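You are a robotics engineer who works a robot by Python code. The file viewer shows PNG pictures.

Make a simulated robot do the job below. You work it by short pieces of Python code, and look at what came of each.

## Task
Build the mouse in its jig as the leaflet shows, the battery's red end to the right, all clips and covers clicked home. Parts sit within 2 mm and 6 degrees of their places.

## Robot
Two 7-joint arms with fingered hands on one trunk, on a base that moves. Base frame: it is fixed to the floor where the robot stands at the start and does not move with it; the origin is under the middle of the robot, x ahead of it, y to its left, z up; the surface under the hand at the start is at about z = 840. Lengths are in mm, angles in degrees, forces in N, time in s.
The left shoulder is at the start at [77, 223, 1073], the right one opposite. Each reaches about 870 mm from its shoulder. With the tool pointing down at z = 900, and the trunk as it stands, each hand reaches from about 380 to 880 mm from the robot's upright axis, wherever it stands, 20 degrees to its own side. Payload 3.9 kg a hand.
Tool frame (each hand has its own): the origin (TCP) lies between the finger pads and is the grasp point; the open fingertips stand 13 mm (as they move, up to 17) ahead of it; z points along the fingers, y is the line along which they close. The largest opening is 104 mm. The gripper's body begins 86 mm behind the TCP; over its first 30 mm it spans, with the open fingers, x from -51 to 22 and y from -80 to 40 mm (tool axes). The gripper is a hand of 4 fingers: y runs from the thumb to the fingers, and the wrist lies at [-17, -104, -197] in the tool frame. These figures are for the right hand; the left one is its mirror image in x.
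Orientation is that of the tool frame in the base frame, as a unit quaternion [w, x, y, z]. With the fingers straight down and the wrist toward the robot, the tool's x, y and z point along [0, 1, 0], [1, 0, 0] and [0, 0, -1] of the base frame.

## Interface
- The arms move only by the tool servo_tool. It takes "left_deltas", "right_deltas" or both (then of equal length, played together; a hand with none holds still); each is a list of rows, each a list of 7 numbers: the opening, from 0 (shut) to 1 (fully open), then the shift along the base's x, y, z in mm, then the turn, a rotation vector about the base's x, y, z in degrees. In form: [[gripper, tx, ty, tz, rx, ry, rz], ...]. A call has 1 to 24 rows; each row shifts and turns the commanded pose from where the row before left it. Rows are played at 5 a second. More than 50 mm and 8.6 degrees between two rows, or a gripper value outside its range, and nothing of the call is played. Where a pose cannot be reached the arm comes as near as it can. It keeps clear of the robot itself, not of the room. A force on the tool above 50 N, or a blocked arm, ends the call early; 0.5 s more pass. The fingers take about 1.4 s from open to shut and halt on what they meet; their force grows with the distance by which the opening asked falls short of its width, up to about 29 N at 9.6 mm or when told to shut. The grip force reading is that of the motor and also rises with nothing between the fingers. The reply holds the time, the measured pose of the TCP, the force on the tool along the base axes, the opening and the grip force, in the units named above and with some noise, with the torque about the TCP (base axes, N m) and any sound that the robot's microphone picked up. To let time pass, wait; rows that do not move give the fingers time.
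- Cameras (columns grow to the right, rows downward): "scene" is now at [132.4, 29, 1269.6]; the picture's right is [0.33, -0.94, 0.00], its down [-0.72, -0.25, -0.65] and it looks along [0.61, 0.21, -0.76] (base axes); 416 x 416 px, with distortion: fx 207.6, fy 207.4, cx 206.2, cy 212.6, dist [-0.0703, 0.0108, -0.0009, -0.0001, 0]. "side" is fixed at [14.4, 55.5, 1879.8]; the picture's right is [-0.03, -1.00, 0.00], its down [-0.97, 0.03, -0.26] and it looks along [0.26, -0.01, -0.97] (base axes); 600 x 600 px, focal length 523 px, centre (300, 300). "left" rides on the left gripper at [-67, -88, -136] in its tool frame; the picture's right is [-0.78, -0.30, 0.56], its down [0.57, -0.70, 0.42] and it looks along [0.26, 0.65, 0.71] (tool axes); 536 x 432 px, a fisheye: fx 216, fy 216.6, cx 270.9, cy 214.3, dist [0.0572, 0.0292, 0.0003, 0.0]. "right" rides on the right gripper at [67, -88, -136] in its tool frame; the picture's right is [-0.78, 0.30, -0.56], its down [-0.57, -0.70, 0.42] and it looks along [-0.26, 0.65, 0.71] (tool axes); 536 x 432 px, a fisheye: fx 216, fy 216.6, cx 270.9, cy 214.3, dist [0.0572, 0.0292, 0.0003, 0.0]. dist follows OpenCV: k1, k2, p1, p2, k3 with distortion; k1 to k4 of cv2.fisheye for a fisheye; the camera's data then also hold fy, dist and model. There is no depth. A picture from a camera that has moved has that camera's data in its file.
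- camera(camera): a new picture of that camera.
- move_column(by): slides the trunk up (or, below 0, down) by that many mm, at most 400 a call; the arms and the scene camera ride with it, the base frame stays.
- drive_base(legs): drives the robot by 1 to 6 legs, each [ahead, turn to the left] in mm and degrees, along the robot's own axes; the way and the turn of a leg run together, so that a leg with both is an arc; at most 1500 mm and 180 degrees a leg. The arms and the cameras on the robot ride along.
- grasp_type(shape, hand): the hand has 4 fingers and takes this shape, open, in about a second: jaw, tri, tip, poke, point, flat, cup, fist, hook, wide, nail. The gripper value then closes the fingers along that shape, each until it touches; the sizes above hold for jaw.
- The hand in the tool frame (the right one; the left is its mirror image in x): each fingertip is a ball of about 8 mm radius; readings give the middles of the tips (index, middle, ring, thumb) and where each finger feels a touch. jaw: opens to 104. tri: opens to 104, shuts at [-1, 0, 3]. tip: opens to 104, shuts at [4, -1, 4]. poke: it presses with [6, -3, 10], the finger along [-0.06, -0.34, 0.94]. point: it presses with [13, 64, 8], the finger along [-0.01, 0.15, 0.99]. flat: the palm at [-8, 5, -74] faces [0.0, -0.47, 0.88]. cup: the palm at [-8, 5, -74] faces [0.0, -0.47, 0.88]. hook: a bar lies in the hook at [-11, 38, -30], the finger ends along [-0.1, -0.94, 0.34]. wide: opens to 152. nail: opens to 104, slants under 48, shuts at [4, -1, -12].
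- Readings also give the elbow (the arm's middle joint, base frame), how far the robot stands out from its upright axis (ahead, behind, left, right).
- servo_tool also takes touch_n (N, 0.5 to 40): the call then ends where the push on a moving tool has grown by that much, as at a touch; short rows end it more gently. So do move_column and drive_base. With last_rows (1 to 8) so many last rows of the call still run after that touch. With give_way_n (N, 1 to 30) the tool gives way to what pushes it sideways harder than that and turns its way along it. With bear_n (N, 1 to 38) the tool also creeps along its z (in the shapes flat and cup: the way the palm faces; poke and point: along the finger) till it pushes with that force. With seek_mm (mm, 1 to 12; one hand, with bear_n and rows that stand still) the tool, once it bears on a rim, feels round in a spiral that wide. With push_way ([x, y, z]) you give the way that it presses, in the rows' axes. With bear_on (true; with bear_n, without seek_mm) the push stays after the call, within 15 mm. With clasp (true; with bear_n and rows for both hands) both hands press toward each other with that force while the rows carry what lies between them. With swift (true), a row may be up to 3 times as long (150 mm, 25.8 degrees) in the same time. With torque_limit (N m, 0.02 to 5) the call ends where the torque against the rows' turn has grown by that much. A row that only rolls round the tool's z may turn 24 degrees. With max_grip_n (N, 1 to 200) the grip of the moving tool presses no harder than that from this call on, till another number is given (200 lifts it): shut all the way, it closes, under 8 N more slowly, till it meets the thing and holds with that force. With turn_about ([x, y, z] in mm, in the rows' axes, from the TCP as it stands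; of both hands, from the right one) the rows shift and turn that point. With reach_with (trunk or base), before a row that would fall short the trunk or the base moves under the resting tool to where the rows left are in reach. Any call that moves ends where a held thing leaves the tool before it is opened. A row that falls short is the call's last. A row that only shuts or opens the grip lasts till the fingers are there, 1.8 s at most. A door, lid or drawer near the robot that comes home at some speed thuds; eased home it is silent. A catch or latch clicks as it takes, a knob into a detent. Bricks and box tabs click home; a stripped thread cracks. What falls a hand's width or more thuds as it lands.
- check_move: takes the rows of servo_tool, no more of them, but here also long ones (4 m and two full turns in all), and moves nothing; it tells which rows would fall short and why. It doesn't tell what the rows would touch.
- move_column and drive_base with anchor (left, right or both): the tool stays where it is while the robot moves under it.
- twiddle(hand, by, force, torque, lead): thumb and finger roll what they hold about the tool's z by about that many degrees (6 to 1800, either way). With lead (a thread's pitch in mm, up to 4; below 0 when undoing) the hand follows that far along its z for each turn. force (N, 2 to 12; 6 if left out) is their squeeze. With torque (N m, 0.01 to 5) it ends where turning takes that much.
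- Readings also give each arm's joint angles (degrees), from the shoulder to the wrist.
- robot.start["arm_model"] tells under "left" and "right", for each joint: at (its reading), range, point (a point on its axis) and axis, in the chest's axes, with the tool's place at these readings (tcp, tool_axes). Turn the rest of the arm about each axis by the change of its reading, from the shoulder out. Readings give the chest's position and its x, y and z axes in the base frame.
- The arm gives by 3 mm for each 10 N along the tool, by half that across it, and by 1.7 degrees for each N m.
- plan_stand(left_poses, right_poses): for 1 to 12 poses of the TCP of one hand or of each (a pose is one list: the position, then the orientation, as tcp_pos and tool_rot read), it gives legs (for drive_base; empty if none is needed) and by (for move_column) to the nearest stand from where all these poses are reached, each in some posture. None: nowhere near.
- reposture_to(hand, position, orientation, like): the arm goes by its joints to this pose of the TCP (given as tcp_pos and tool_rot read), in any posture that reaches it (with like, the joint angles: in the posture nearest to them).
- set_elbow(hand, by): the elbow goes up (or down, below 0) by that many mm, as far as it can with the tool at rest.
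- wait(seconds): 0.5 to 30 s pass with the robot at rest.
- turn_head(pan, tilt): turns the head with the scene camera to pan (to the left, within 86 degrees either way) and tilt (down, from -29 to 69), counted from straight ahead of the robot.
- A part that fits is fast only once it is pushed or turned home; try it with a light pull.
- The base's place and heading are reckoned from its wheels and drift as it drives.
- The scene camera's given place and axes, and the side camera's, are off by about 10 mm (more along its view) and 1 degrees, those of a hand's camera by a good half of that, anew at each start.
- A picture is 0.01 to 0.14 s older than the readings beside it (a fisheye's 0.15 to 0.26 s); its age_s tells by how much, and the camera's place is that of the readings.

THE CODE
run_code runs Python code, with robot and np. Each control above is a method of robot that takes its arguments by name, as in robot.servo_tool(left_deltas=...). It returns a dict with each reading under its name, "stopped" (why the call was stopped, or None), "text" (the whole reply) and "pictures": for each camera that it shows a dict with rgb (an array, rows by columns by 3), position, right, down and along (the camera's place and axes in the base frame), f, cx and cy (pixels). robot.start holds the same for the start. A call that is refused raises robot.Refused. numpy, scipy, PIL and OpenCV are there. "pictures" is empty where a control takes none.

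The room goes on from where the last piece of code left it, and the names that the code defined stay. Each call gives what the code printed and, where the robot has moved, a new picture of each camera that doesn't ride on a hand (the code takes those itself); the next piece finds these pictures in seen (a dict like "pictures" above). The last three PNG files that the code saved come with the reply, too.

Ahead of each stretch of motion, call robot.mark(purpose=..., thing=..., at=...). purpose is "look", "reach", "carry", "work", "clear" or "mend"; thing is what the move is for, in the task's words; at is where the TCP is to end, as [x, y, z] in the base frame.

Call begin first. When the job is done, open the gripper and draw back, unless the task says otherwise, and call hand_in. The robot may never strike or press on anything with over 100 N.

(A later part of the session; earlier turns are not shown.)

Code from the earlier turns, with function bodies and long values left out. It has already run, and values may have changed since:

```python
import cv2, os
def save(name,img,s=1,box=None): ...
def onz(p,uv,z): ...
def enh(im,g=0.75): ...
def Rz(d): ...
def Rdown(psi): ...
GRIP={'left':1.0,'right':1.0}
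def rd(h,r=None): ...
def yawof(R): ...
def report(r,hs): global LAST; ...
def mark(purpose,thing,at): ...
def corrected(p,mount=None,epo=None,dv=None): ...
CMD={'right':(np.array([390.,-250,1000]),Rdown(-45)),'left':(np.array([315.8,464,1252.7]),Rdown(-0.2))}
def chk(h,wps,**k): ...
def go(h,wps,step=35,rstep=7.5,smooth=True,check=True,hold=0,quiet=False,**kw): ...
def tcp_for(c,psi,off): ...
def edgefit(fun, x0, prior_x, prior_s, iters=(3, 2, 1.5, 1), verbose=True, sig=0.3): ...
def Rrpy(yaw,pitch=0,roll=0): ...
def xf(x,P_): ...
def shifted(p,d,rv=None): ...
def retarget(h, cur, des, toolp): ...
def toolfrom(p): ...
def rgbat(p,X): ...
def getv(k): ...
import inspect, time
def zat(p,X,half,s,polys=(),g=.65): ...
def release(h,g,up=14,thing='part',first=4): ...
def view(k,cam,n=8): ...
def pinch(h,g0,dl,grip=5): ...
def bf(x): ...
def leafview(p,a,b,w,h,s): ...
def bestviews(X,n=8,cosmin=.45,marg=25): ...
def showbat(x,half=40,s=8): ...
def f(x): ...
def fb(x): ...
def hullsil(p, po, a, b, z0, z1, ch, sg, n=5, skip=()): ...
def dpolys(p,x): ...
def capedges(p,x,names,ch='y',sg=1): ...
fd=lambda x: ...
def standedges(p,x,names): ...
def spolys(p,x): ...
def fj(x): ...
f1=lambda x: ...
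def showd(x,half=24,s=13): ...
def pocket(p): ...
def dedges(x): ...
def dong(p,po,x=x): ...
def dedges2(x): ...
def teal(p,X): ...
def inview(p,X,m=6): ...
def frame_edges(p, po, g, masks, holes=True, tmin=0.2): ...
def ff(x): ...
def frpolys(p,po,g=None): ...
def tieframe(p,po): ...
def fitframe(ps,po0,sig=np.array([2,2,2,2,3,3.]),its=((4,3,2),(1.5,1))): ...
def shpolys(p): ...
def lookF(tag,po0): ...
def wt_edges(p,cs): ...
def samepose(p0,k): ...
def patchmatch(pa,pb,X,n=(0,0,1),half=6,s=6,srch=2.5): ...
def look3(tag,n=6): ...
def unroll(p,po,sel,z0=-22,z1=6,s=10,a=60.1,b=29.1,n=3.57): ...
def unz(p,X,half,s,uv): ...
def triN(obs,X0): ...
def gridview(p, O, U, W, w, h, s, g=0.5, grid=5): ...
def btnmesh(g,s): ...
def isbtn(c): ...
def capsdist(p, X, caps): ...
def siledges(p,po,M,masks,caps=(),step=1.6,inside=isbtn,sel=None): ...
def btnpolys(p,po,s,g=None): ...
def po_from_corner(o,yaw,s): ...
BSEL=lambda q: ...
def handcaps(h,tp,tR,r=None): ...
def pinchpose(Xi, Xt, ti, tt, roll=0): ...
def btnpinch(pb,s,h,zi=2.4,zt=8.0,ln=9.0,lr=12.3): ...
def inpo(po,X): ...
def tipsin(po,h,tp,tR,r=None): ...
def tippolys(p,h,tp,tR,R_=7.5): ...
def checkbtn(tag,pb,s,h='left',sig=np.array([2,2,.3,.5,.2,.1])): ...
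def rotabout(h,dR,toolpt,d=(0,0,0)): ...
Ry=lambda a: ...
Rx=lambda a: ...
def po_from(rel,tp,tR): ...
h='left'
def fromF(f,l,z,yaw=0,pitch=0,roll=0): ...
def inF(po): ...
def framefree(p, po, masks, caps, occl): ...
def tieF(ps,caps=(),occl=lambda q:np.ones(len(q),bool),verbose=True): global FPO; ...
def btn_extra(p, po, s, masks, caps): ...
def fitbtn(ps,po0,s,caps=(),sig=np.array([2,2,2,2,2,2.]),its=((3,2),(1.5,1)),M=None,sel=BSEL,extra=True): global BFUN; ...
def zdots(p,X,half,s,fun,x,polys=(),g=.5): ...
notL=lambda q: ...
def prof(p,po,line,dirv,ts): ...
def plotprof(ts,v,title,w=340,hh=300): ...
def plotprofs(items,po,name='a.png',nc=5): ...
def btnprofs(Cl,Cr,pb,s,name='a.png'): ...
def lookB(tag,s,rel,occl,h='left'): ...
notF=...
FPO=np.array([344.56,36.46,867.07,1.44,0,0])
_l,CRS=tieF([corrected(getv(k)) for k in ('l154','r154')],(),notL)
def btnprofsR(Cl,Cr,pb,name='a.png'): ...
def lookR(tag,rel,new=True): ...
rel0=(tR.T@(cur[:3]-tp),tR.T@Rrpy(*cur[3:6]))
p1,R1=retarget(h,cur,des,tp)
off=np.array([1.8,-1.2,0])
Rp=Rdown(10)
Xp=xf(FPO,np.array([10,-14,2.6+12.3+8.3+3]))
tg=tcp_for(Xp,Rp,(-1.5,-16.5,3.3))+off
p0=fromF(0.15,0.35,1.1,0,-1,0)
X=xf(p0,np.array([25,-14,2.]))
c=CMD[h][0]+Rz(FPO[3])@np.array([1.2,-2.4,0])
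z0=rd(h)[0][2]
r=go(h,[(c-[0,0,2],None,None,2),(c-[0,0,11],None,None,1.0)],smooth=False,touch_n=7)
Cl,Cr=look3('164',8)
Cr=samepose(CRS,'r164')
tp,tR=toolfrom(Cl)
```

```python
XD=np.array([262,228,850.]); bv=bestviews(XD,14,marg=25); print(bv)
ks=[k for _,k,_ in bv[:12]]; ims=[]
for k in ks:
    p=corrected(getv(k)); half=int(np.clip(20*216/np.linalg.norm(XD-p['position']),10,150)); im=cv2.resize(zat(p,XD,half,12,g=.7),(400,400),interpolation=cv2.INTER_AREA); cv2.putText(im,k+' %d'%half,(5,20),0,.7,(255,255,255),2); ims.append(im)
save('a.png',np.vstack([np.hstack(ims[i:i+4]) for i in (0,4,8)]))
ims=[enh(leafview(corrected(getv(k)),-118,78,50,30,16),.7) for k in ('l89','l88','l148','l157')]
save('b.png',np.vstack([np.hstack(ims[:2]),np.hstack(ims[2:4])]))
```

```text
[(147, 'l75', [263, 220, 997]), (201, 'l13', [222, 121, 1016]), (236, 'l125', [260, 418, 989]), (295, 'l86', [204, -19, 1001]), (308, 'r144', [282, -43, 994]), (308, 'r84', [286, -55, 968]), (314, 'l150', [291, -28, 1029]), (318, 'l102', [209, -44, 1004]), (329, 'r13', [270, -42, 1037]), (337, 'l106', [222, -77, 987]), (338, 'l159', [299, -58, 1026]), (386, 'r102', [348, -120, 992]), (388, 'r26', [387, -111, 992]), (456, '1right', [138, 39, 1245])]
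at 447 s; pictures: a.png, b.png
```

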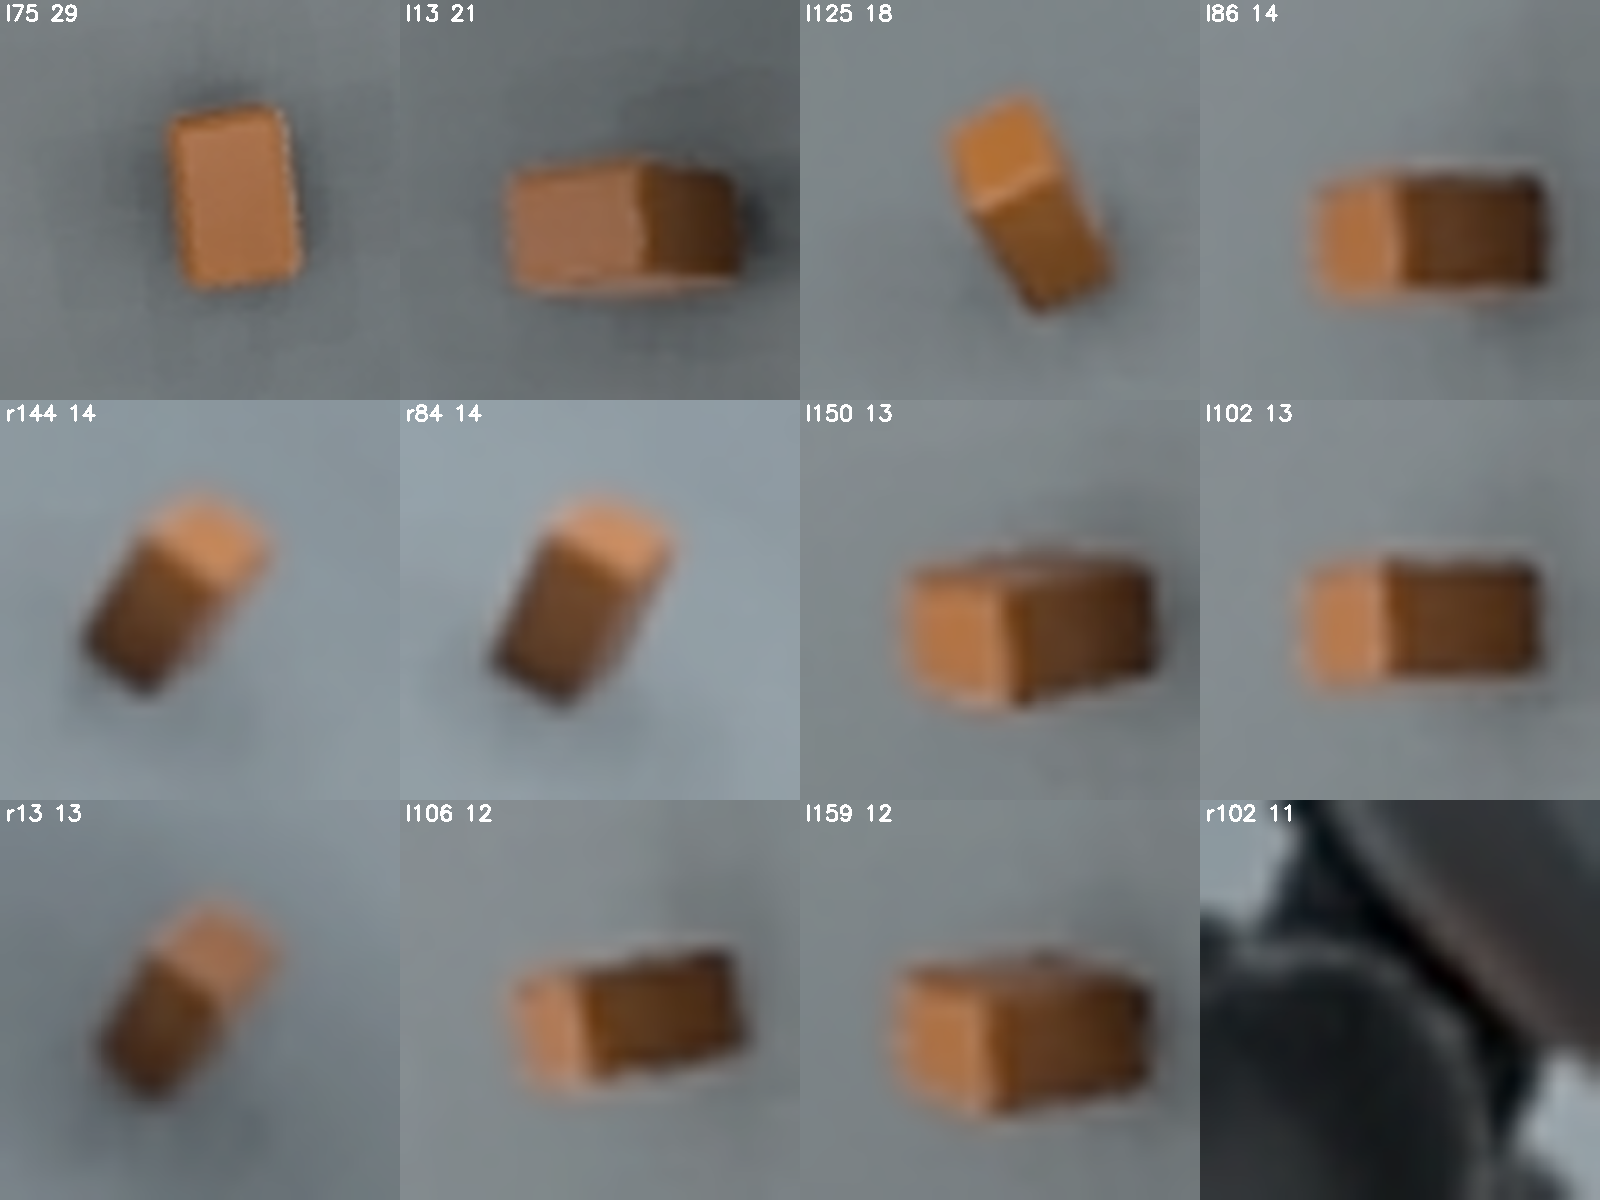

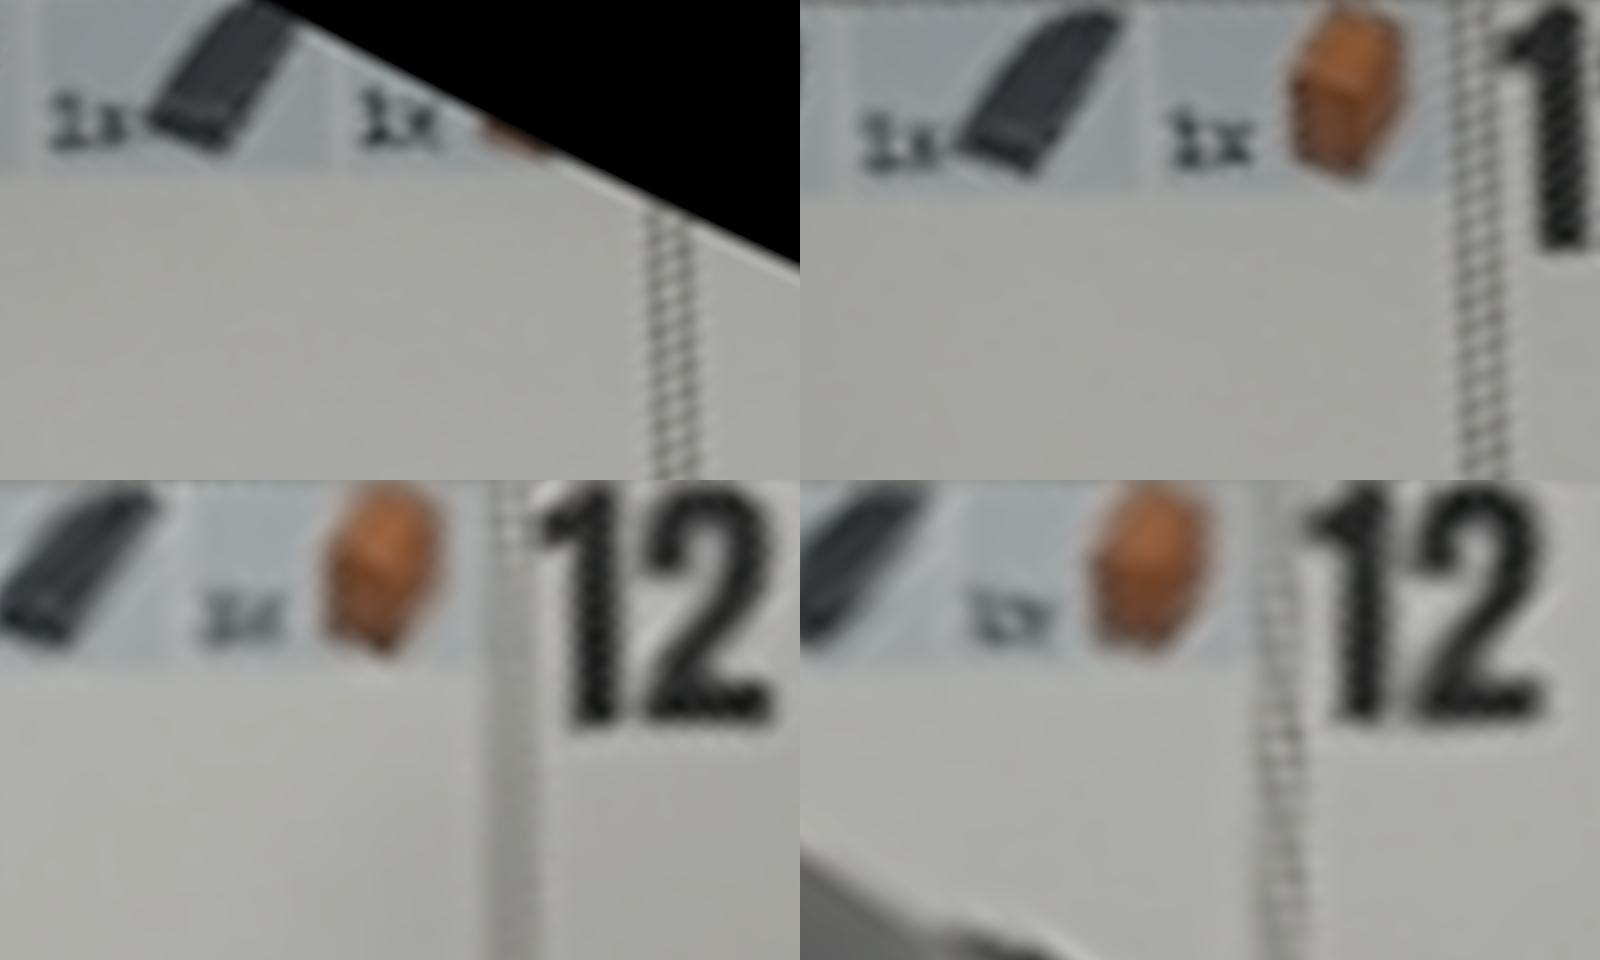

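```python
def dpimesh(g,r=.9):
    a,b,hh,sl=g; out=[]
    D=np.array([[np.cos(e)*np.cos(t),np.cos(e)*np.sin(t),np.sin(e)] for e in np.radians([0,30,60,90]) for t in np.radians([0,30,60,90])])
    for sx in (1,-1):
        for sy in (1,-1):
            for sz in (1,-1):
                c=np.array([sx*(a-r),sy*(b-r),hh+sl*sx-r if sz>0 else r]); out.append(c+r*D*[sx,sy,sz])
    return np.vstack(out)
def orangesil(p,po,M,masks,caps=(),step=1.2,sel=None):
    X=xf(po,M)
    if 'ij' not in masks:
        siledges(p,po,M,masks,caps,step,inside=lambda c:np.ones(len(c),bool))
        i,j,al,N,T=masks['ij']; Q=X[i]*(1-al)+X[j]*al; px=np.linalg.norm(Q-p['position'],axis=1,keepdims=True)/216
        ci,co=rgbat(p,Q-N*px*2),rgbat(p,Q+N*px*2.5); ok=inview(p,Q)&(capsdist(p,Q,caps)>0)&((ci[:,0]-ci[:,2])-(co[:,0]-co[:,2])>18)&(co[:,0]-co[:,2]<25)
        if sel is not None: ok&=sel(M[i]*(1-al)+M[j]*al)
        masks['o']=ok
    i,j,al,N,T=masks['ij']; Q=X[i]*(1-al)+X[j]*al; m=masks['o']
    return [(p,Q[m],(Q+N)[m],(Q+T)[m],'o',-1)] if m.sum()>2 else []
ks=['l75','l13','l125','l86','r144','l150','l102']; ps=[corrected(getv(k)) for k in ks]
p=ps[0]; C=[onz(p,unz(p,XD,29,400/58,u),859) for u in ((168,118),(283,100),(305,275),(188,295))]; print(np.round(C,1))
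C=np.array(C); cen=C.mean(0); d=(C[0]+C[1]-C[2]-C[3])/2; yaw=np.degrees(np.arctan2(d[1],d[0])); print(cen,yaw,np.linalg.norm(d),np.linalg.norm(C[0]+C[3]-C[1]-C[2])/2)
x0=np.r_[cen[:2],yaw,7.2,4.7,17.5,0,np.zeros(3*len(ks))]; sg=np.r_[2,2,4,1,1,2,1.5,[.3]*3,[.9]*(3*len(ks)-3)]; x=x0.copy(); mk=lambda x:np.r_[x[:2],841.7,x[2],0,0]
for its in ((3,2),(2,1.5),(1.2,1)):
    ms=[{} for k in ks]; fun=lambda x:sum([orangesil(shifted(p,x[7+3*i:10+3*i]),mk(x),dpimesh(x[3:7]),ms[i]) for i,p in enumerate(ps)],[])
    x=edgefit(fun,x,x0,sg,iters=its,verbose=False)
print(np.round(x[:7],2),np.round(x[7:].reshape(-1,3),1).tolist()); DPO=mk(x); DG=x[3:7].copy()
save('a.png',np.hstack([cv2.resize(zdots(shifted(p,x[7+3*i:10+3*i]),XD,int(20*216/np.linalg.norm(XD-p['position'])),14,fun,x,g=.7),(400,400)) for i,p in enumerate(ps[:4])]))
```

```text
[[263.1 220.4 859. ]
 [254.  221.3 859. ]
 [255.6 234.8 859. ]
 [264.7 234.3 859. ]]
[259.34143409 227.69716923 859.        ] -96.74601770406261 13.758128718802608 9.139155000804298
[259.61 227.79 -95.94   6.78   4.51  14.33   0.1 ] [[0.1, -0.1, -0.1], [-0.1, 0.8, 0.1], [-0.4, -0.1, 0.5], [-0.3, 0.2, 0.1], [0.4, -0.3, -0.2], [-0.1, -0.0, 0.2], [-0.4, 0.2, 0.3]]
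at 447 s; pictures: a.png
```

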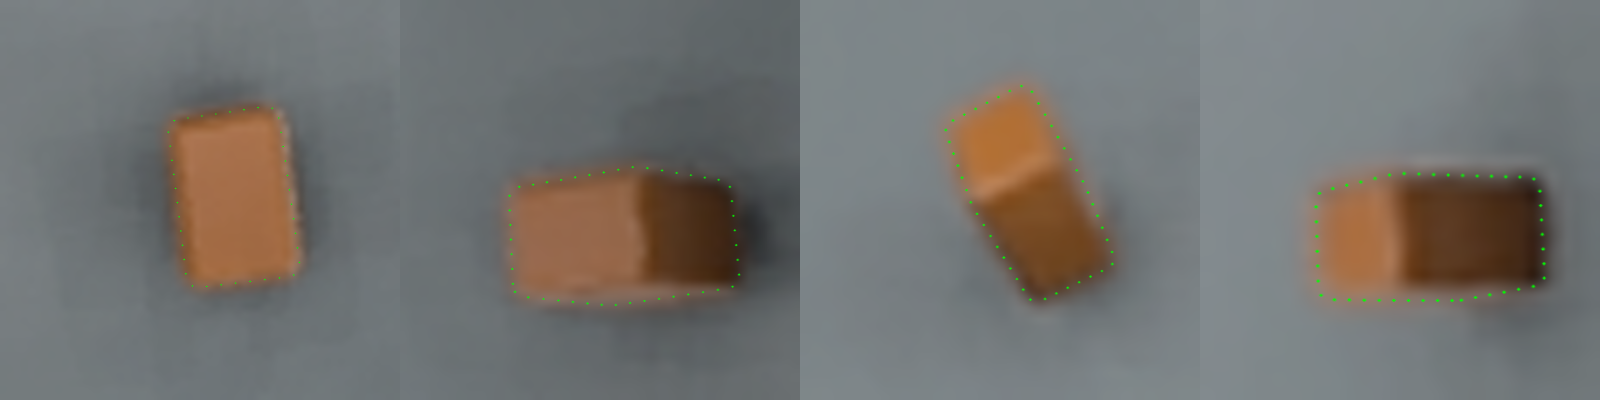

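```python
DG=np.array([6.9,4.55,14.5,0]); DM=dpimesh(DG)
RDp=Rdown(DPO[3]+10.5); offD=(-5,-2,-4.6)
Tg=tcp_for(xf(DPO,np.array([0,0,14.5-2.3])),RDp,offD); print(Tg)
c=CMD[h][0].copy(); hov=Tg+[0,0,33]
wps=[(c+[-2,3,14],None,None,14),(np.array([330,110,915.]),Rdown(-25),.25),(hov+[6,-10,14],Rdown(-78),.4),(hov,RDp,.45,14)]
if chk(h,wps):
    mark('reach','DPI button',Tg); r=go(h,wps)
    r=robot.grasp_type(shape='nail',hand='left'); GRIP[h]=1.0; report(r,[h])
    Cl,Cr=look3('165',6); Cr=samepose(CRS,'r165'); tp,tR=toolfrom(Cl)
    def fitdpi(ps,po0,caps=(),sig=np.array([2,2,.3,3,.1,.1]),sel=None,its=((3,2),(1.5,1))):
        global DFUN
        po=po0.copy()
        for it in its:
            ms=[{} for p in ps]; DFUN=lambda x:sum([orangesil(p,x,DM,m,caps,sel=sel) for p,m in zip(ps,ms)],[]); po=edgefit(DFUN,po,po0,sig,iters=it,verbose=it[-1]==1)
        return po
    pd=fitdpi([Cl],DPO); print(pd-DPO,CMD[h][0]-tp)
    save('a.png',np.hstack([zdots(Cl,XD,60,7,DFUN,pd,g=.6),zat(Cr,xf(FPO,np.array([15,0,5.])),70,6,g=.5)]))
```

```text
[264.75055848 226.18894887 849.3       ]
18 rows: every row is in reach
left t=451.1 p=[262.  229.5 881.2] cam-p=[260.9 229.7 883.2] yaw -85.6 tilt [0.41 0.08] F=[0.3 0.9 0.1] M=[ 0.01 -0.    0.02] w=46.2 gf=0.1 q [ 120   69 -138  141   99   -8  -17] elb [ 149  546 1336] chest z 1167.5
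  >> left joints allow a turn about the tool's z of: [0.0, 0.0]
   cmd [264.8 226.2 882.3] out [473.0, 427.0]
left t=452.0 p=[262.4 229.9 881.1] cam-p=[261.4 230.  883.1] yaw -85.6 tilt [0.36 0.14] F=[ 0.2 -0.5 -0.5] M=[-0.03 -0.02 -0.02] w=103.1 gf=0.1 q [ 120   69 -138  141   99   -8  -17] elb [ 149  546 1336] chest z 1167.5
l165 dv [-0.38 -0.08  0.58 -0.01  0.01  0.05] 7 ['sNL']
r165 dv [ 0.12  1.27 -0.1  -0.08  0.09  0.02] 24 ['sFR', 'sNR', 'tNR']
x [259.45 227.97 841.65 -95.7   -0.    -0.  ] 
sd [0.17 0.2  0.29 1.51 0.1  0.1 ]
edges [(46, 46, 0.11)]
[-0.1571884   0.1883145  -0.05060789  0.24565039 -0.00398681 -0.00308198] [ 3.71250313 -3.74460445 -1.35802805]
at 452 s; pictures: scene, side, a.png
```

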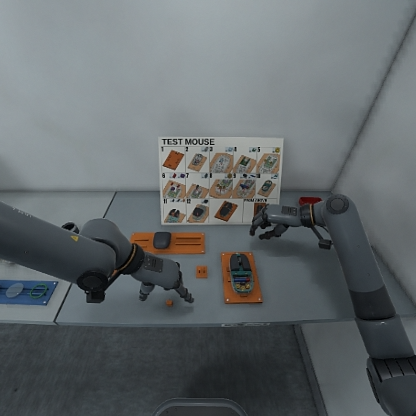

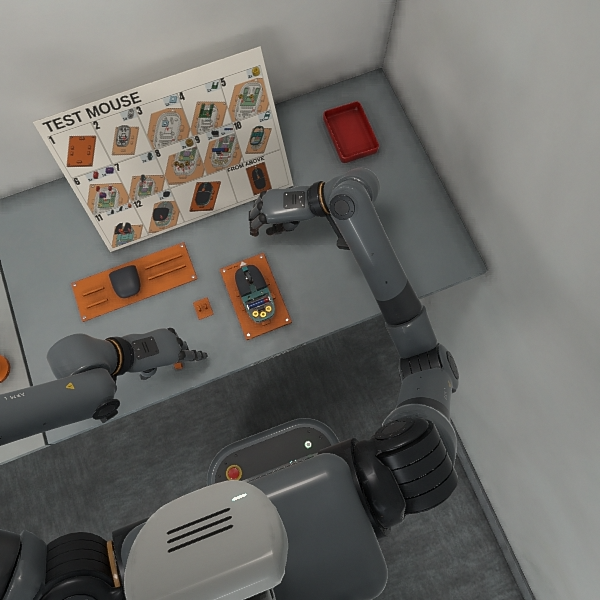

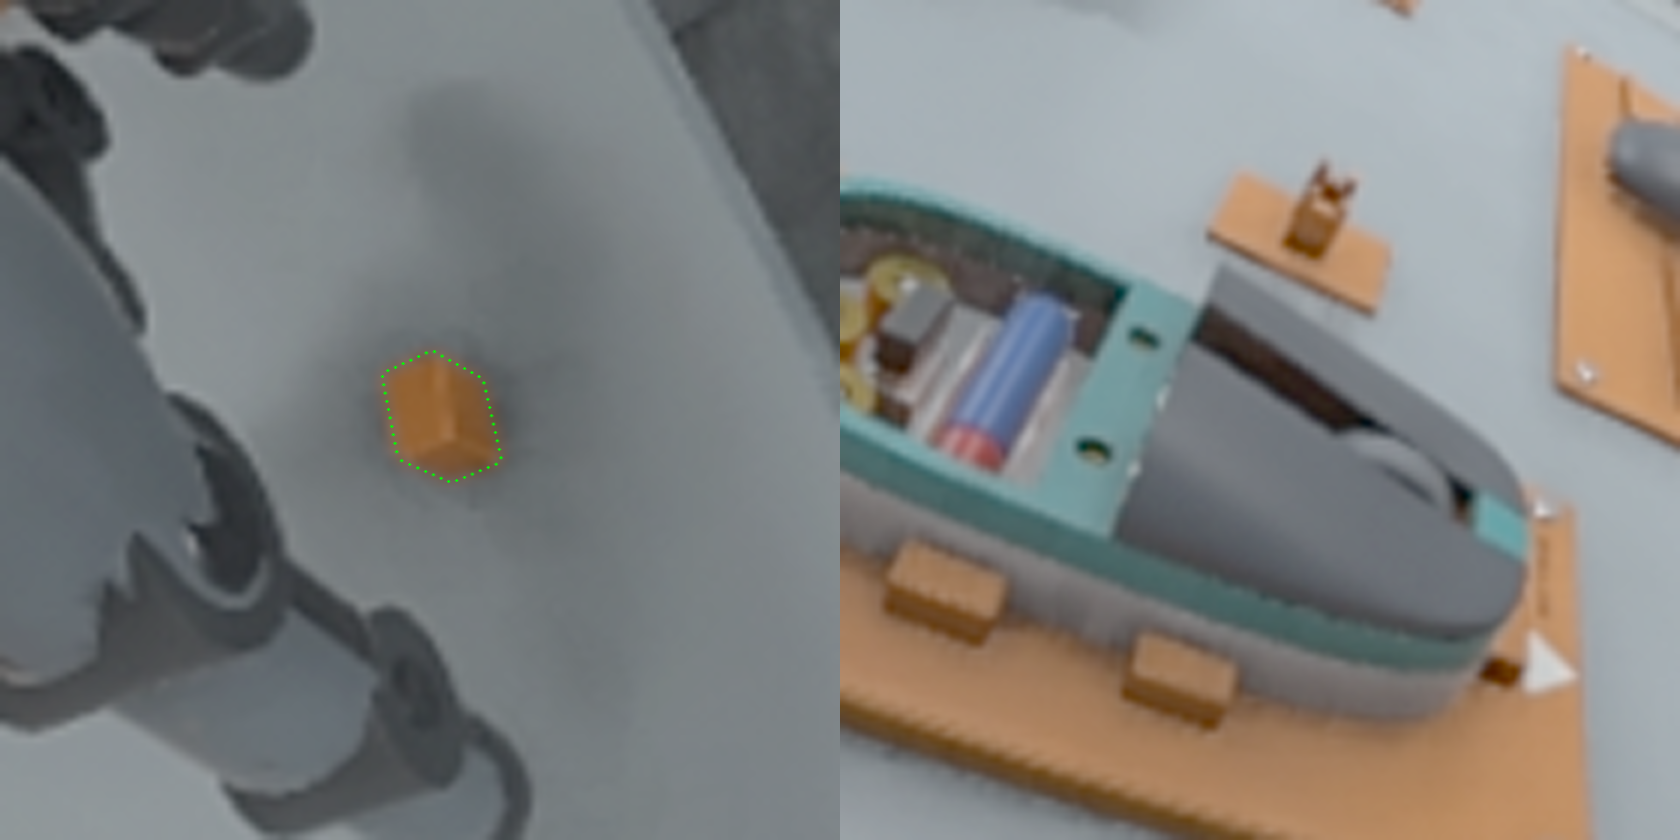

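```python
DPO=np.r_[pd[:2],841.7,-95.9,0,0]
Tg=tcp_for(xf(DPO,np.array([0,0,14.5-2.3])),tR,offD); d=Tg-tp; tgt=CMD[h][0]+d*[.8,.8,1]; print(d,tgt)
mark('reach','DPI button',Tg)
r=go(h,[(tgt+[0,0,14],None,.2,6),(tgt+[0,0,5],None,.15,5)],smooth=False,hold=3); print(r['left_fingertips'])
Cl=view('l166','left'); tp,tR=toolfrom(Cl); caps=handcaps(h,tp,tR)
pd=fitdpi([Cl],DPO,sig=np.array([2,2,.3,.5,.1,.1])); print(pd-DPO,'pinch point in DPI',np.round(inpo(pd,tp+tR@np.array(offD)),2),tipsin(pd,h,tp,tR).tolist(),CMD[h][0]-tp)
save('a.png',zdots(Cl,XD,45,10,DFUN,pd,tippolys(Cl,h,tp,tR),g=.6))
```

```text
[  3.58205642  -3.5519896  -34.32945291] [267.61620362 223.3473572  847.97054709]
left t=454.7 p=[265.9 225.3 851.8] cam-p=[266.  226.5 852.6] yaw -85.5 tilt [0.33 0.01] F=[ 0.2 -1.1  0.4] M=[0.   0.   0.02] w=16.6 gf=0.2 q [ 122   56 -143  137  114    3  -27] elb [ 182  493 1351] chest z 1167.5
  >> left_mean force: [0.04, 0.06, 0.07]
  >> right_mean force: [0.26, 0.11, 0.31]
  >> left joints allow a turn about the tool's z of: [0.0, 0.0]
   cmd [267.6 223.3 853. ] out [417.0, 427.0]
[[-7.2, 13.1, -12.3], [12.3, -4.2, -47.2], [30.2, -7.6, -54.2], [-1.1, -17.5, -13.8]]
l166 dv [-0.69 -0.3   0.71 -0.02  0.01  0.01] 7 ['sNL']
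x [259.45 228.11 841.62 -95.82  -0.    -0.  ] 
sd [0.18 0.21 0.29 0.48 0.1  0.1 ]
edges [(47, 47, 0.12)]
[ 0.0007336   0.13610846 -0.0752178   0.08198212 -0.00272139 -0.00126067] pinch point in DPI [ 0.32  0.72 16.28] [[15.6, 1.2, 24.0], [-15.6, 1.7, 25.5]] [ 2.31955654 -2.76437571 -0.36183018]
at 455 s; pictures: scene, side, a.png
```

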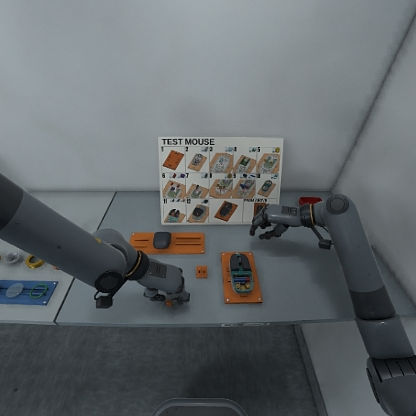

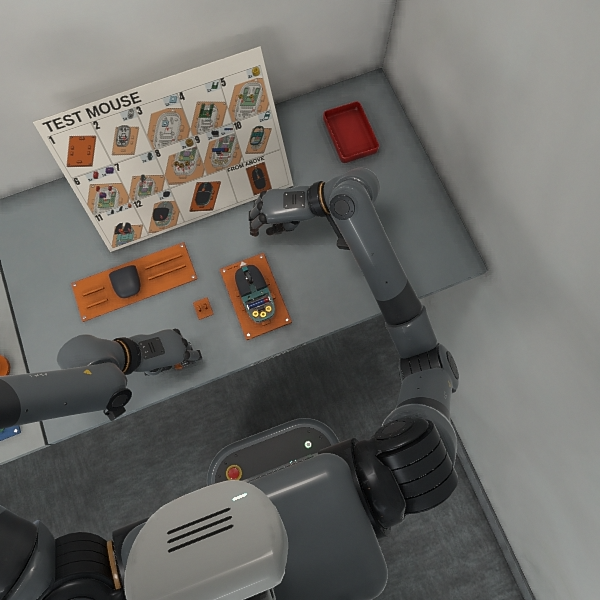

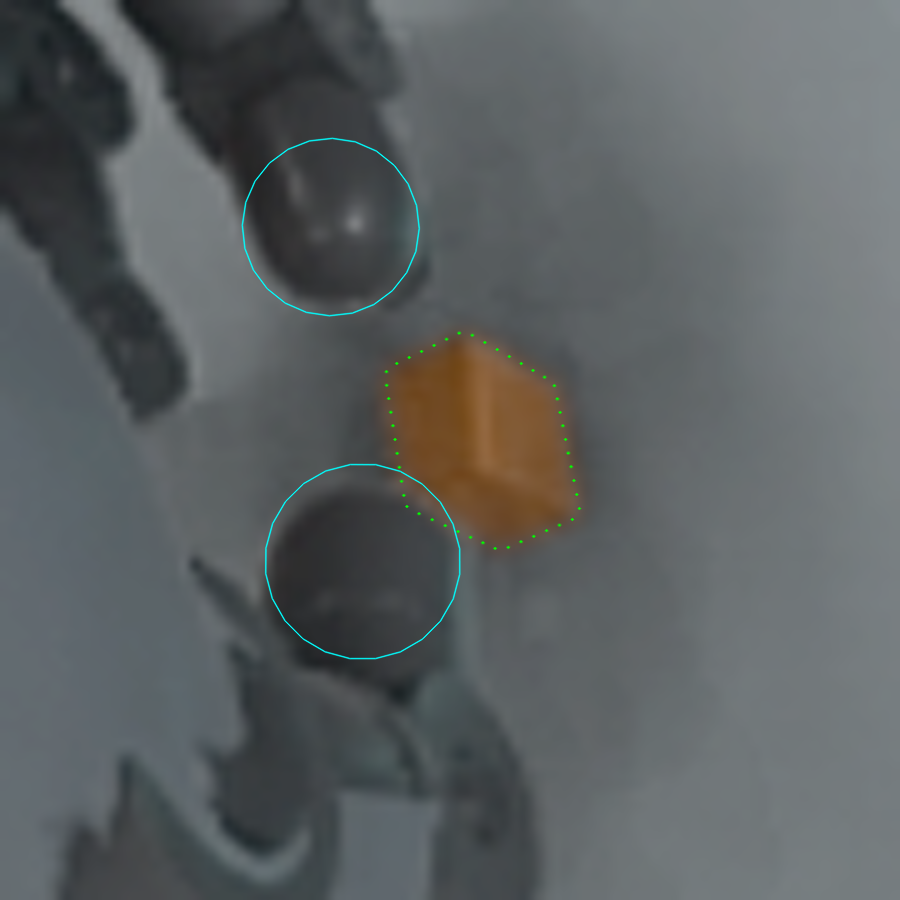

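```python
tgt=CMD[h][0]+Rz(pd[3])@np.array([-0.2,-1.0,-4.4])
mark('reach','DPI button',tgt)
r=go(h,[(tgt,None,None,1.5)],smooth=False,hold=3)
Cl=view('l167','left'); tp,tR=toolfrom(Cl); caps=handcaps(h,tp,tR)
pd=fitdpi([Cl],DPO,sig=np.array([2,2,.3,.5,.1,.1])); q=inpo(pd,tp+tR@np.array(offD)); print(pd-DPO,'pinch point in DPI',np.round(q,2),tipsin(pd,h,tp,tR).tolist(),CMD[h][0]-tp)
if abs(q[0])<1.3 and abs(q[1]+.3)<1.0 and 11.0<q[2]<12.8:
    r=pinch(h,.15,(0,0,0),grip=5)
    Cl=view('l168','left'); tp,tR=toolfrom(Cl); caps=handcaps(h,tp,tR)
    pd=fitdpi([Cl],DPO,[(a,b,r_-1.5) for a,b,r_ in caps[:1]+caps[2:3]],sig=np.array([2,2,.3,4,2,2])); print(pd-DPO,'pinch point in DPI',np.round(inpo(pd,tp+tR@np.array(offD)),2),tipsin(pd,h,tp,tR).tolist())
save('a.png',zdots(Cl,XD,45,10,DFUN,pd,tippolys(Cl,h,tp,tR),g=.6))
```

```text
left t=456.2 p=[265.4 226.9 847.3] cam-p=[264.8 226.4 849.4] yaw -85.5 tilt [0.39 0.08] F=[-0.4  0.3  0.3] M=[-0.01  0.    0.01] w=16.2 gf=0.0 q [ 122   55 -144  137  114    4  -27] elb [ 186  486 1350] chest z 1167.5
  >> left_mean force: [-0.07, -0.11, 0.01]
  >> right_mean force: [-0.05, 0.23, -0.19]
  >> left joints allow a turn about the tool's z of: [200.0, 0.0]
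   cmd [266.6 223.6 848.6] out [411.0, 427.0]
l167 dv [-1.28 -0.03  0.09 -0.01  0.03  0.01] 7 ['sNL']
x [259.4  228.21 841.67 -95.94  -0.    -0.  ] 
sd [0.18 0.22 0.29 0.48 0.1  0.1 ]
edges [(38, 38, 0.06)]
[-0.05493316  0.24015098 -0.02973425 -0.03921033 -0.00144867 -0.00247323] pinch point in DPI [ 0.39 -1.06 12.35] [[17.7, -2.1, 19.7], [-14.6, -0.0, 21.3]] [ 3.17210015 -2.69586066 -0.87869824]
left t=457.7 p=[265.3 226.9 847.6] cam-p=[264.7 226.4 849.8] yaw -85.5 tilt [0.38 0.1 ] F=[0.2 0.3 1.4] M=[0.02 0.03 0.02] w=8.9 gf=5.0 q [ 122   55 -144  137  114    4  -27] elb [ 186  489 1350] chest z 1167.5
  >> left_mean force: [0.01, 0.07, 0.57]
  >> left_touch: [[-4.3, 5.0, -5.1], -, -, [-3.6, -9.3, -6.2]]
  >> right_mean force: [0.0, -0.01, -0.05]
  >> left joints allow a turn about the tool's z of: [200.0, 0.0]
[[-7.8, 9.0, -11.8], [-0.9, -13.5, -12.9]]
l168 dv [-1.19  0.16  0.   -0.01  0.03  0.02] 7 ['sNL']
x [259.32 228.65 841.67 -95.78  -0.19  -0.46] 
sd [0.22 0.29 0.29 2.06 1.69 1.52]
edges [(23, 23, 0.03)]
[-0.12966179  0.67436215 -0.02718602  0.12244812 -0.19468615 -0.46065189] pinch point in DPI [ 0.68 -1.1  12.62] [[12.0, -2.0, 19.7], [-11.3, 0.8, 21.0]]
at 458 s; pictures: scene, side, a.png
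```

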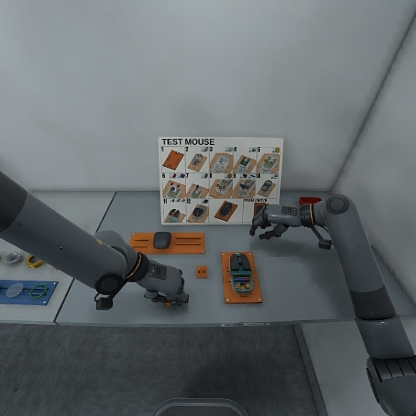

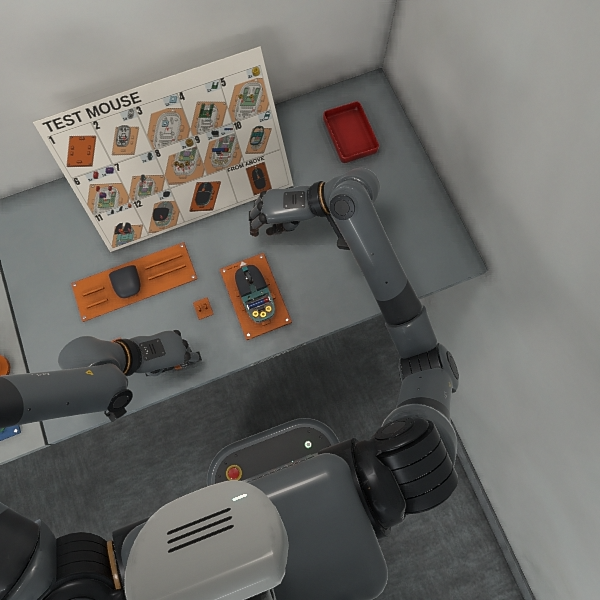

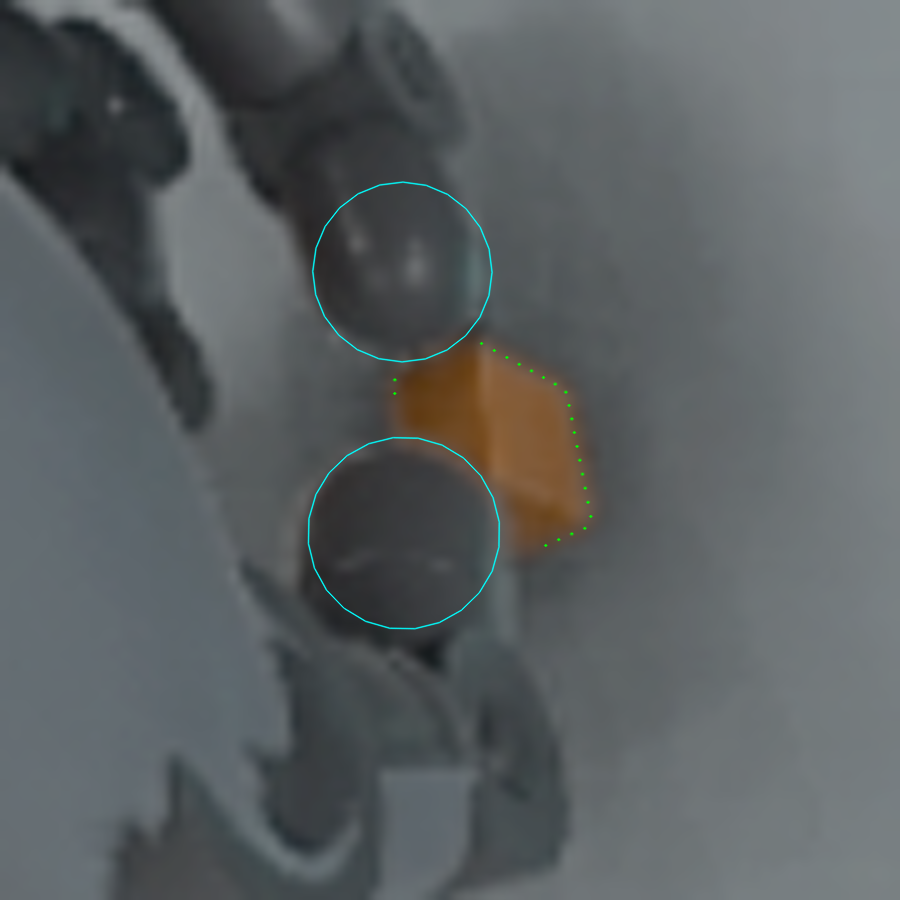

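```python
relD=(tR.T@(pd[:3]-tp),tR.T@Rrpy(*pd[3:6]))
mark('carry','DPI button',CMD[h][0]+[0,0,8])
r=go(h,[(CMD[h][0]+[0,0,8],None,None,4)],smooth=False,hold=2); print(r['left_fingertips'][::3])
Cl=view('l169','left'); tp,tR=toolfrom(Cl); caps=handcaps(h,tp,tR); p0=po_from(relD,tp,tR)
dcaps=lambda caps:[(a,b,r_-1.5) for a,b,r_ in caps[:1]+caps[2:3]]
pd=fitdpi([Cl],p0,dcaps(caps),sig=np.array([.5,.5,.5,3,3,3])); print(np.round(pd-p0,2))
save('a.png',np.hstack([zat(corrected(getv(k)),po_from(relD,*toolfrom(corrected(getv(k))))[:3]+[0,0,9],30,13,g=.6) for k in ('l168','l169')]))
```

```text
left t=458.6 p=[263.7 226.7 855.9] cam-p=[263.6 227.6 857.3] yaw -85.5 tilt [0.27 0.1 ] F=[ 0.8  0.6 -0.1] M=[-0.02  0.01 -0.04] w=8.3 gf=5.0 q [ 123   58 -143  138  113    2  -26] elb [ 175  496 1351] chest z 1167.5
  >> left_mean force: [-0.1, -0.23, 0.14]
  >> left_touch: [[-3.0, 4.7, -5.1], -, -, [-4.2, -8.7, -5.4]]
  >> right_mean force: [-0.54, 0.27, 0.04]
  >> left joints allow a turn about the tool's z of: [200.0, 0.0]
   cmd [266.6 223.6 856.6] out [421.0, 428.0]
[[-7.8, 9.0, -11.8], [-0.9, -13.5, -12.9]]
l169 dv [-1.4   0.4   0.17 -0.02 -0.06 -0.05] 7 ['sNL']
x [258.03 229.91 849.47 -95.96  -0.88  -1.54] 
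sd [0.24 0.3  0.41 1.93 2.2  2.01]
edges [(23, 23, 0.12)]
[-0.12 -0.14 -0.07 -0.14 -0.67 -1.06]
at 459 s; pictures: scene, side, a.png
```

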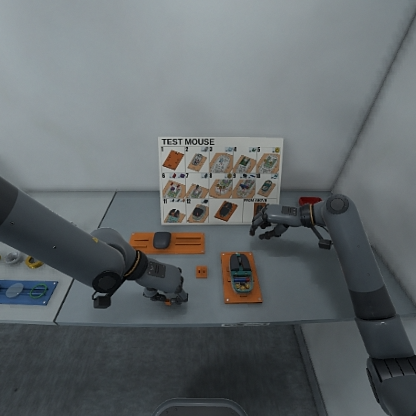

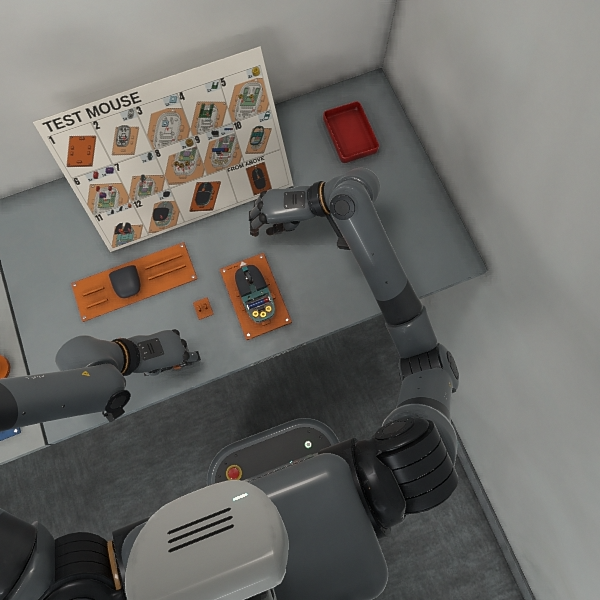

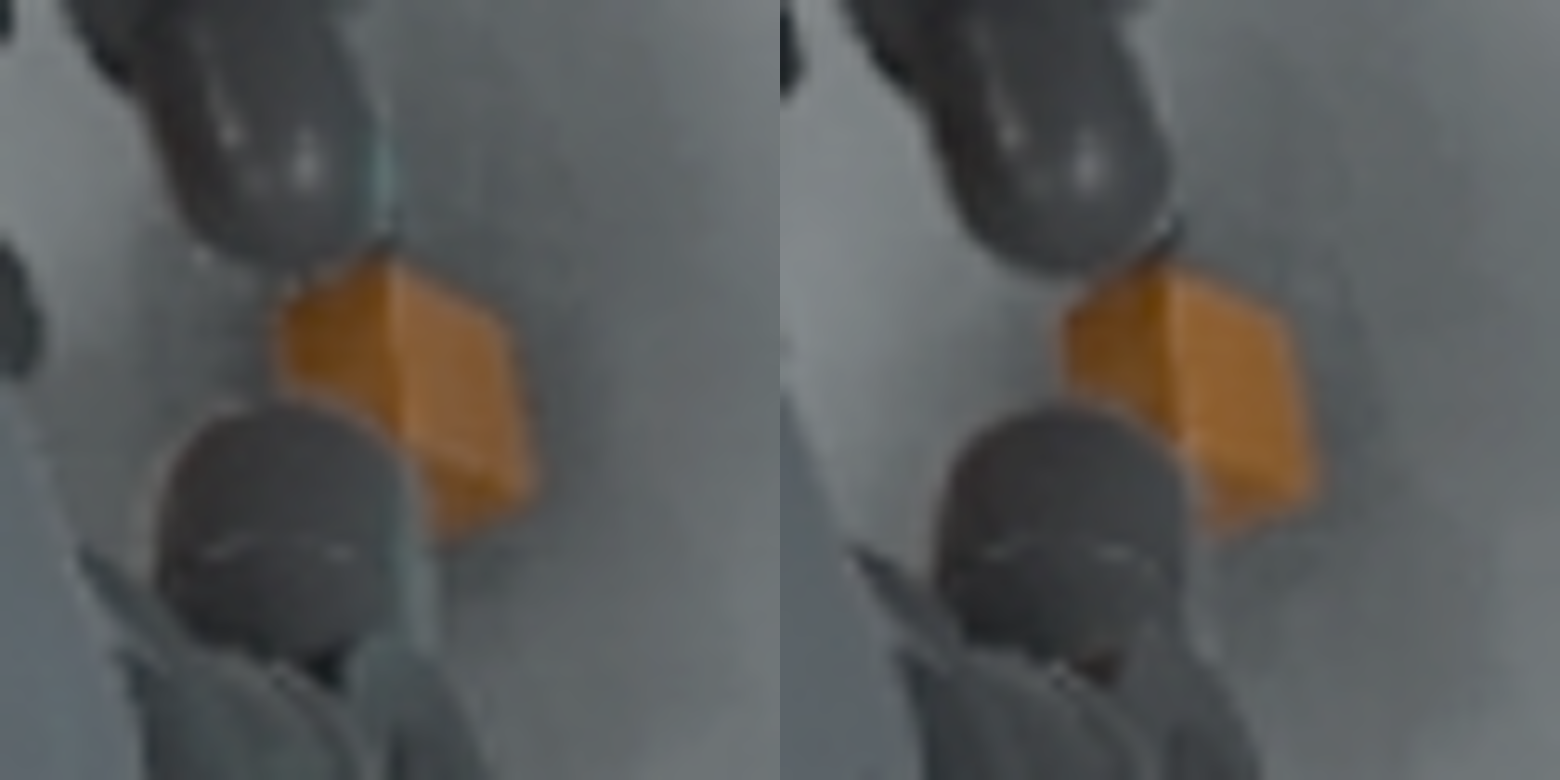

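```python
des=fromF(10,0,20,0,0,0); cur=p0.copy(); cur[4:]=[-.4,-.9]
p1,R1=retarget(h,cur,des,tp); p1=p1-(CMD[h][0]-tp)+[2.0,-1.9,-.3]; print(p1,yawof(R1))
c=CMD[h][0].copy(); d=p1-c; d[2]=0; n=d/np.linalg.norm(d)
wps=[(c+n*6+[0,0,22],None,None,12),(np.r_[(c+n*60)[:2],905],Rdown(-60)),(np.r_[(p1-n*25)[:2],912],R1),(p1+[0,0,8],R1,None,14),(p1,R1,None,5)]
if chk(h,wps):
    mark('carry','DPI button',p1); r=go(h,wps,hold=3); print(r['left_fingertips'][::3])
    def tieL(tag,occl=notF,n=8,new=True):
        ps=look3(tag,n) if new else [corrected(getv(c+tag)) for c in 'lr']; tp,tR=toolfrom(ps[0]); caps=handcaps(h,tp,tR); Cr=samepose(CRS,'r'+tag)
        x0=np.r_[FPO[[0,1,3]],np.zeros(3)]; ms=[{},{}]; mk=lambda x:np.r_[x[:2],FPO[2],x[2],0,0]
        x=edgefit(lambda x:framefree(shifted(ps[0],x[3:]),mk(x),ms[0],caps,occl)+framefree(Cr,mk(x),ms[1],caps,occl),x0,x0,np.array([.15,.15,.15,.6,.6,.35]),iters=(2,1.2,1),verbose=False)
        print('frame moved',np.round(x[:3]-x0[:3],2),'left cam',np.round(x[3:],2)); return shifted(ps[0],x[3:]),Cr
    def lookD(tag,sel=None,new=True):
        Cl,Cr=tieL(tag,new=new); tp,tR=toolfrom(Cl); caps=handcaps(h,tp,tR); p0=po_from(relD,tp,tR); print('by the hand',inF(p0))
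        pd=fitdpi([Cl,Cr],p0,dcaps(caps),sig=np.array([1,1,1,3,3,3]),sel=sel); print('seen',inF(pd)); X=xf(pd,np.array([0,0,6.]))
        save('a.png',np.hstack([zdots(Cl,X,35,12,DFUN,pd,btnpolys(Cl,fromF(.15,-.4,1.2,0,-1,0),1)+btnpolys(Cl,fromF(.15,.4,1.2,0,-1,0),-1),g=.55),zdots(Cr,X,35,12,DFUN,pd,g=.55)]))
        return Cl,Cr,pd,tp,tR
    Cl,Cr,pd,tp,tR=lookD('170')
```

```text
[358.20028665  39.02520529 894.88530595] 11.860382783053733
21 rows: left hand would fall short: row 9, 10, 11, 12, 13, 14, 15, 16, 17, 18, 19, 20 (row 9: the arm would meet the robot's body; short by 7.0 mm and 4.0 degrees; another posture of the arm reaches the last pose; with reach_with the robot looks for a place from which the rows are in reach)
at 459 s; pictures: scene, side
```

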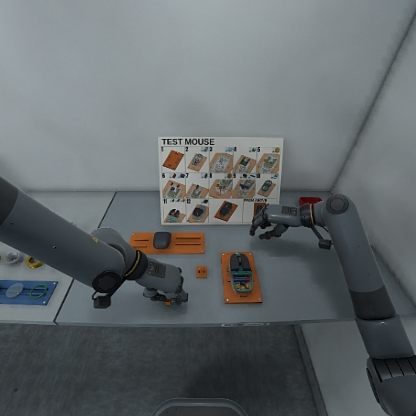

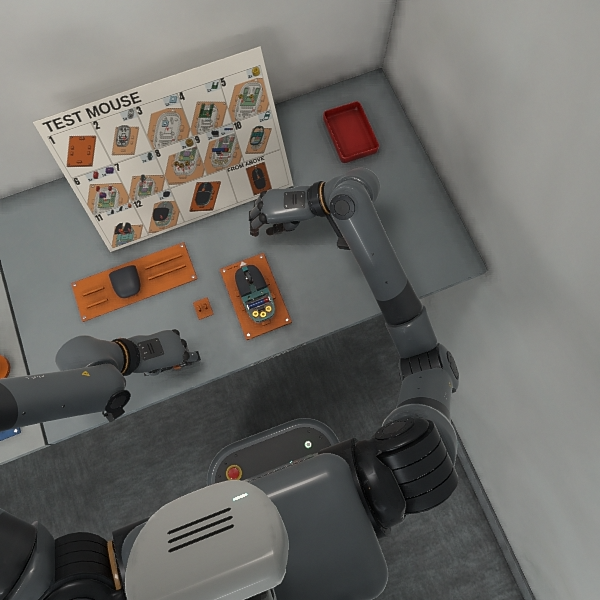

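```python
end=[(p1+[0,0,8],R1,None,14),(p1,R1,None,5)]
cands={}
for nm,mid in {'A':[((290,215,905),-85),((345,130,915),-50)],'B':[((262,222,900),-85),((300,150,915),-70),((345,80,915),-25)],'C':[((300,225,900),-80),((380,150,915),-35)],'D':[((275,215,900),-72),((320,140,920),-30)],'E':[((290,190,905),-90),((350,80,915),-75)],'F':[((262,222,910),-80),((300,160,925),-45),((345,80,920),-10)]}.items():
    w=[(c+n*4+[0,0,20],None,None,12)]+[(np.array(q,float),Rdown(a)) for q,a in mid]+[(np.r_[(p1-n*15)[:2],912],R1)]+end
    cands[nm]=w; print(nm,end=' '); chk(h,w)
print(robot.start['arm_model']['left'])
```

```text
A 23 rows: left hand would fall short: row 11, 12, 13, 14, 15, 16, 17, 18, 19, 20, 21, 22 (row 11: the arm would meet the robot's body; short by 8.0 mm and 6.0 degrees; another posture of the arm reaches the last pose; with reach_with the robot looks for a place from which the rows are in reach)
B 22 rows: left hand would fall short: row 10, 11, 12, 13, 14, 15, 16, 17, 18, 19, 20, 21 (row 10: the arm would meet the robot's body; short by 8.0 mm and 4.0 degrees; another posture of the arm reaches the last pose; with reach_with the robot looks for a place from which the rows are in reach)
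C 22 rows: left hand would fall short: row 11, 12, 13, 14, 15, 16, 17, 18, 19, 20, 21 (row 11: the arm would meet the robot's body; short by 13.0 mm and 7.0 degrees; another posture of the arm reaches the last pose; with reach_with the robot looks for a place from which the rows are in reach)
D 21 rows: left hand would fall short: row 9, 10, 11, 12, 13, 14, 15, 16, 17, 18, 19, 20 (row 9: the arm would meet the robot's body; short by 5.0 mm and 2.0 degrees; another posture of the arm reaches the last pose; with reach_with the robot looks for a place from which the rows are in reach)
E 14 rows: left hand would fall short: row 7, 8, 9, 10, 11, 12, 13, 14 (row 7: the arm would meet the robot's body; short by 5.0 mm and 17.0 degrees; another posture of the arm reaches the last pose; with reach_with the robot looks for a place from which the rows are in reach)
F 21 rows: left hand would fall short: row 10, 11, 12, 13, 14, 15, 16, 17, 18, 19, 20 (row 10: the arm would meet the robot's body; short by 19.0 mm and 7.0 degrees; another posture of the arm reaches the last pose; with reach_with the robot looks for a place from which the rows are in reach)
{'at': [18.64, 98.82, 30.84, 125.18, 101.49, -96.14, 44.12], 'range': [[-66.0, 170.0], [-23.0, 147.0], [-147.0, 147.0], [2.0, 144.0], [-164.0, 164.0], [-115.0, 115.0], [-172.0, 172.0]], 'point': [[69.9, 153.5, 0.1], [76.5, 222.6, 1.1], [80.5, 308.2, 15.1], [109.3, 503.2, 69.8], [176.8, 449.1, 142.6], [328.2, 332.9, 287.8], [361.3, 332.9, 243.8]], 'axis': [[0.0, -0.9553, -0.2956], [0.9475, -0.0945, 0.3054], [-0.0465, -0.9859, -0.1608], [0.7573, 0.0702, -0.6493], [-0.5056, 0.6922, -0.515], [-0.5559, -0.7179, -0.4192], [-0.602, -0.0001, 0.7985]], 'slides': [False, False, False, False, False, False, False], 'tcp': [432.6, 316.1, 91.2],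 'tool_axes': [[-0.0001, 1.0, 0.0001], [1.0, 0.0001, 0.0002], [0.0002, 0.0001, -1.0]]}
at 459 s; pictures: scene, side
```

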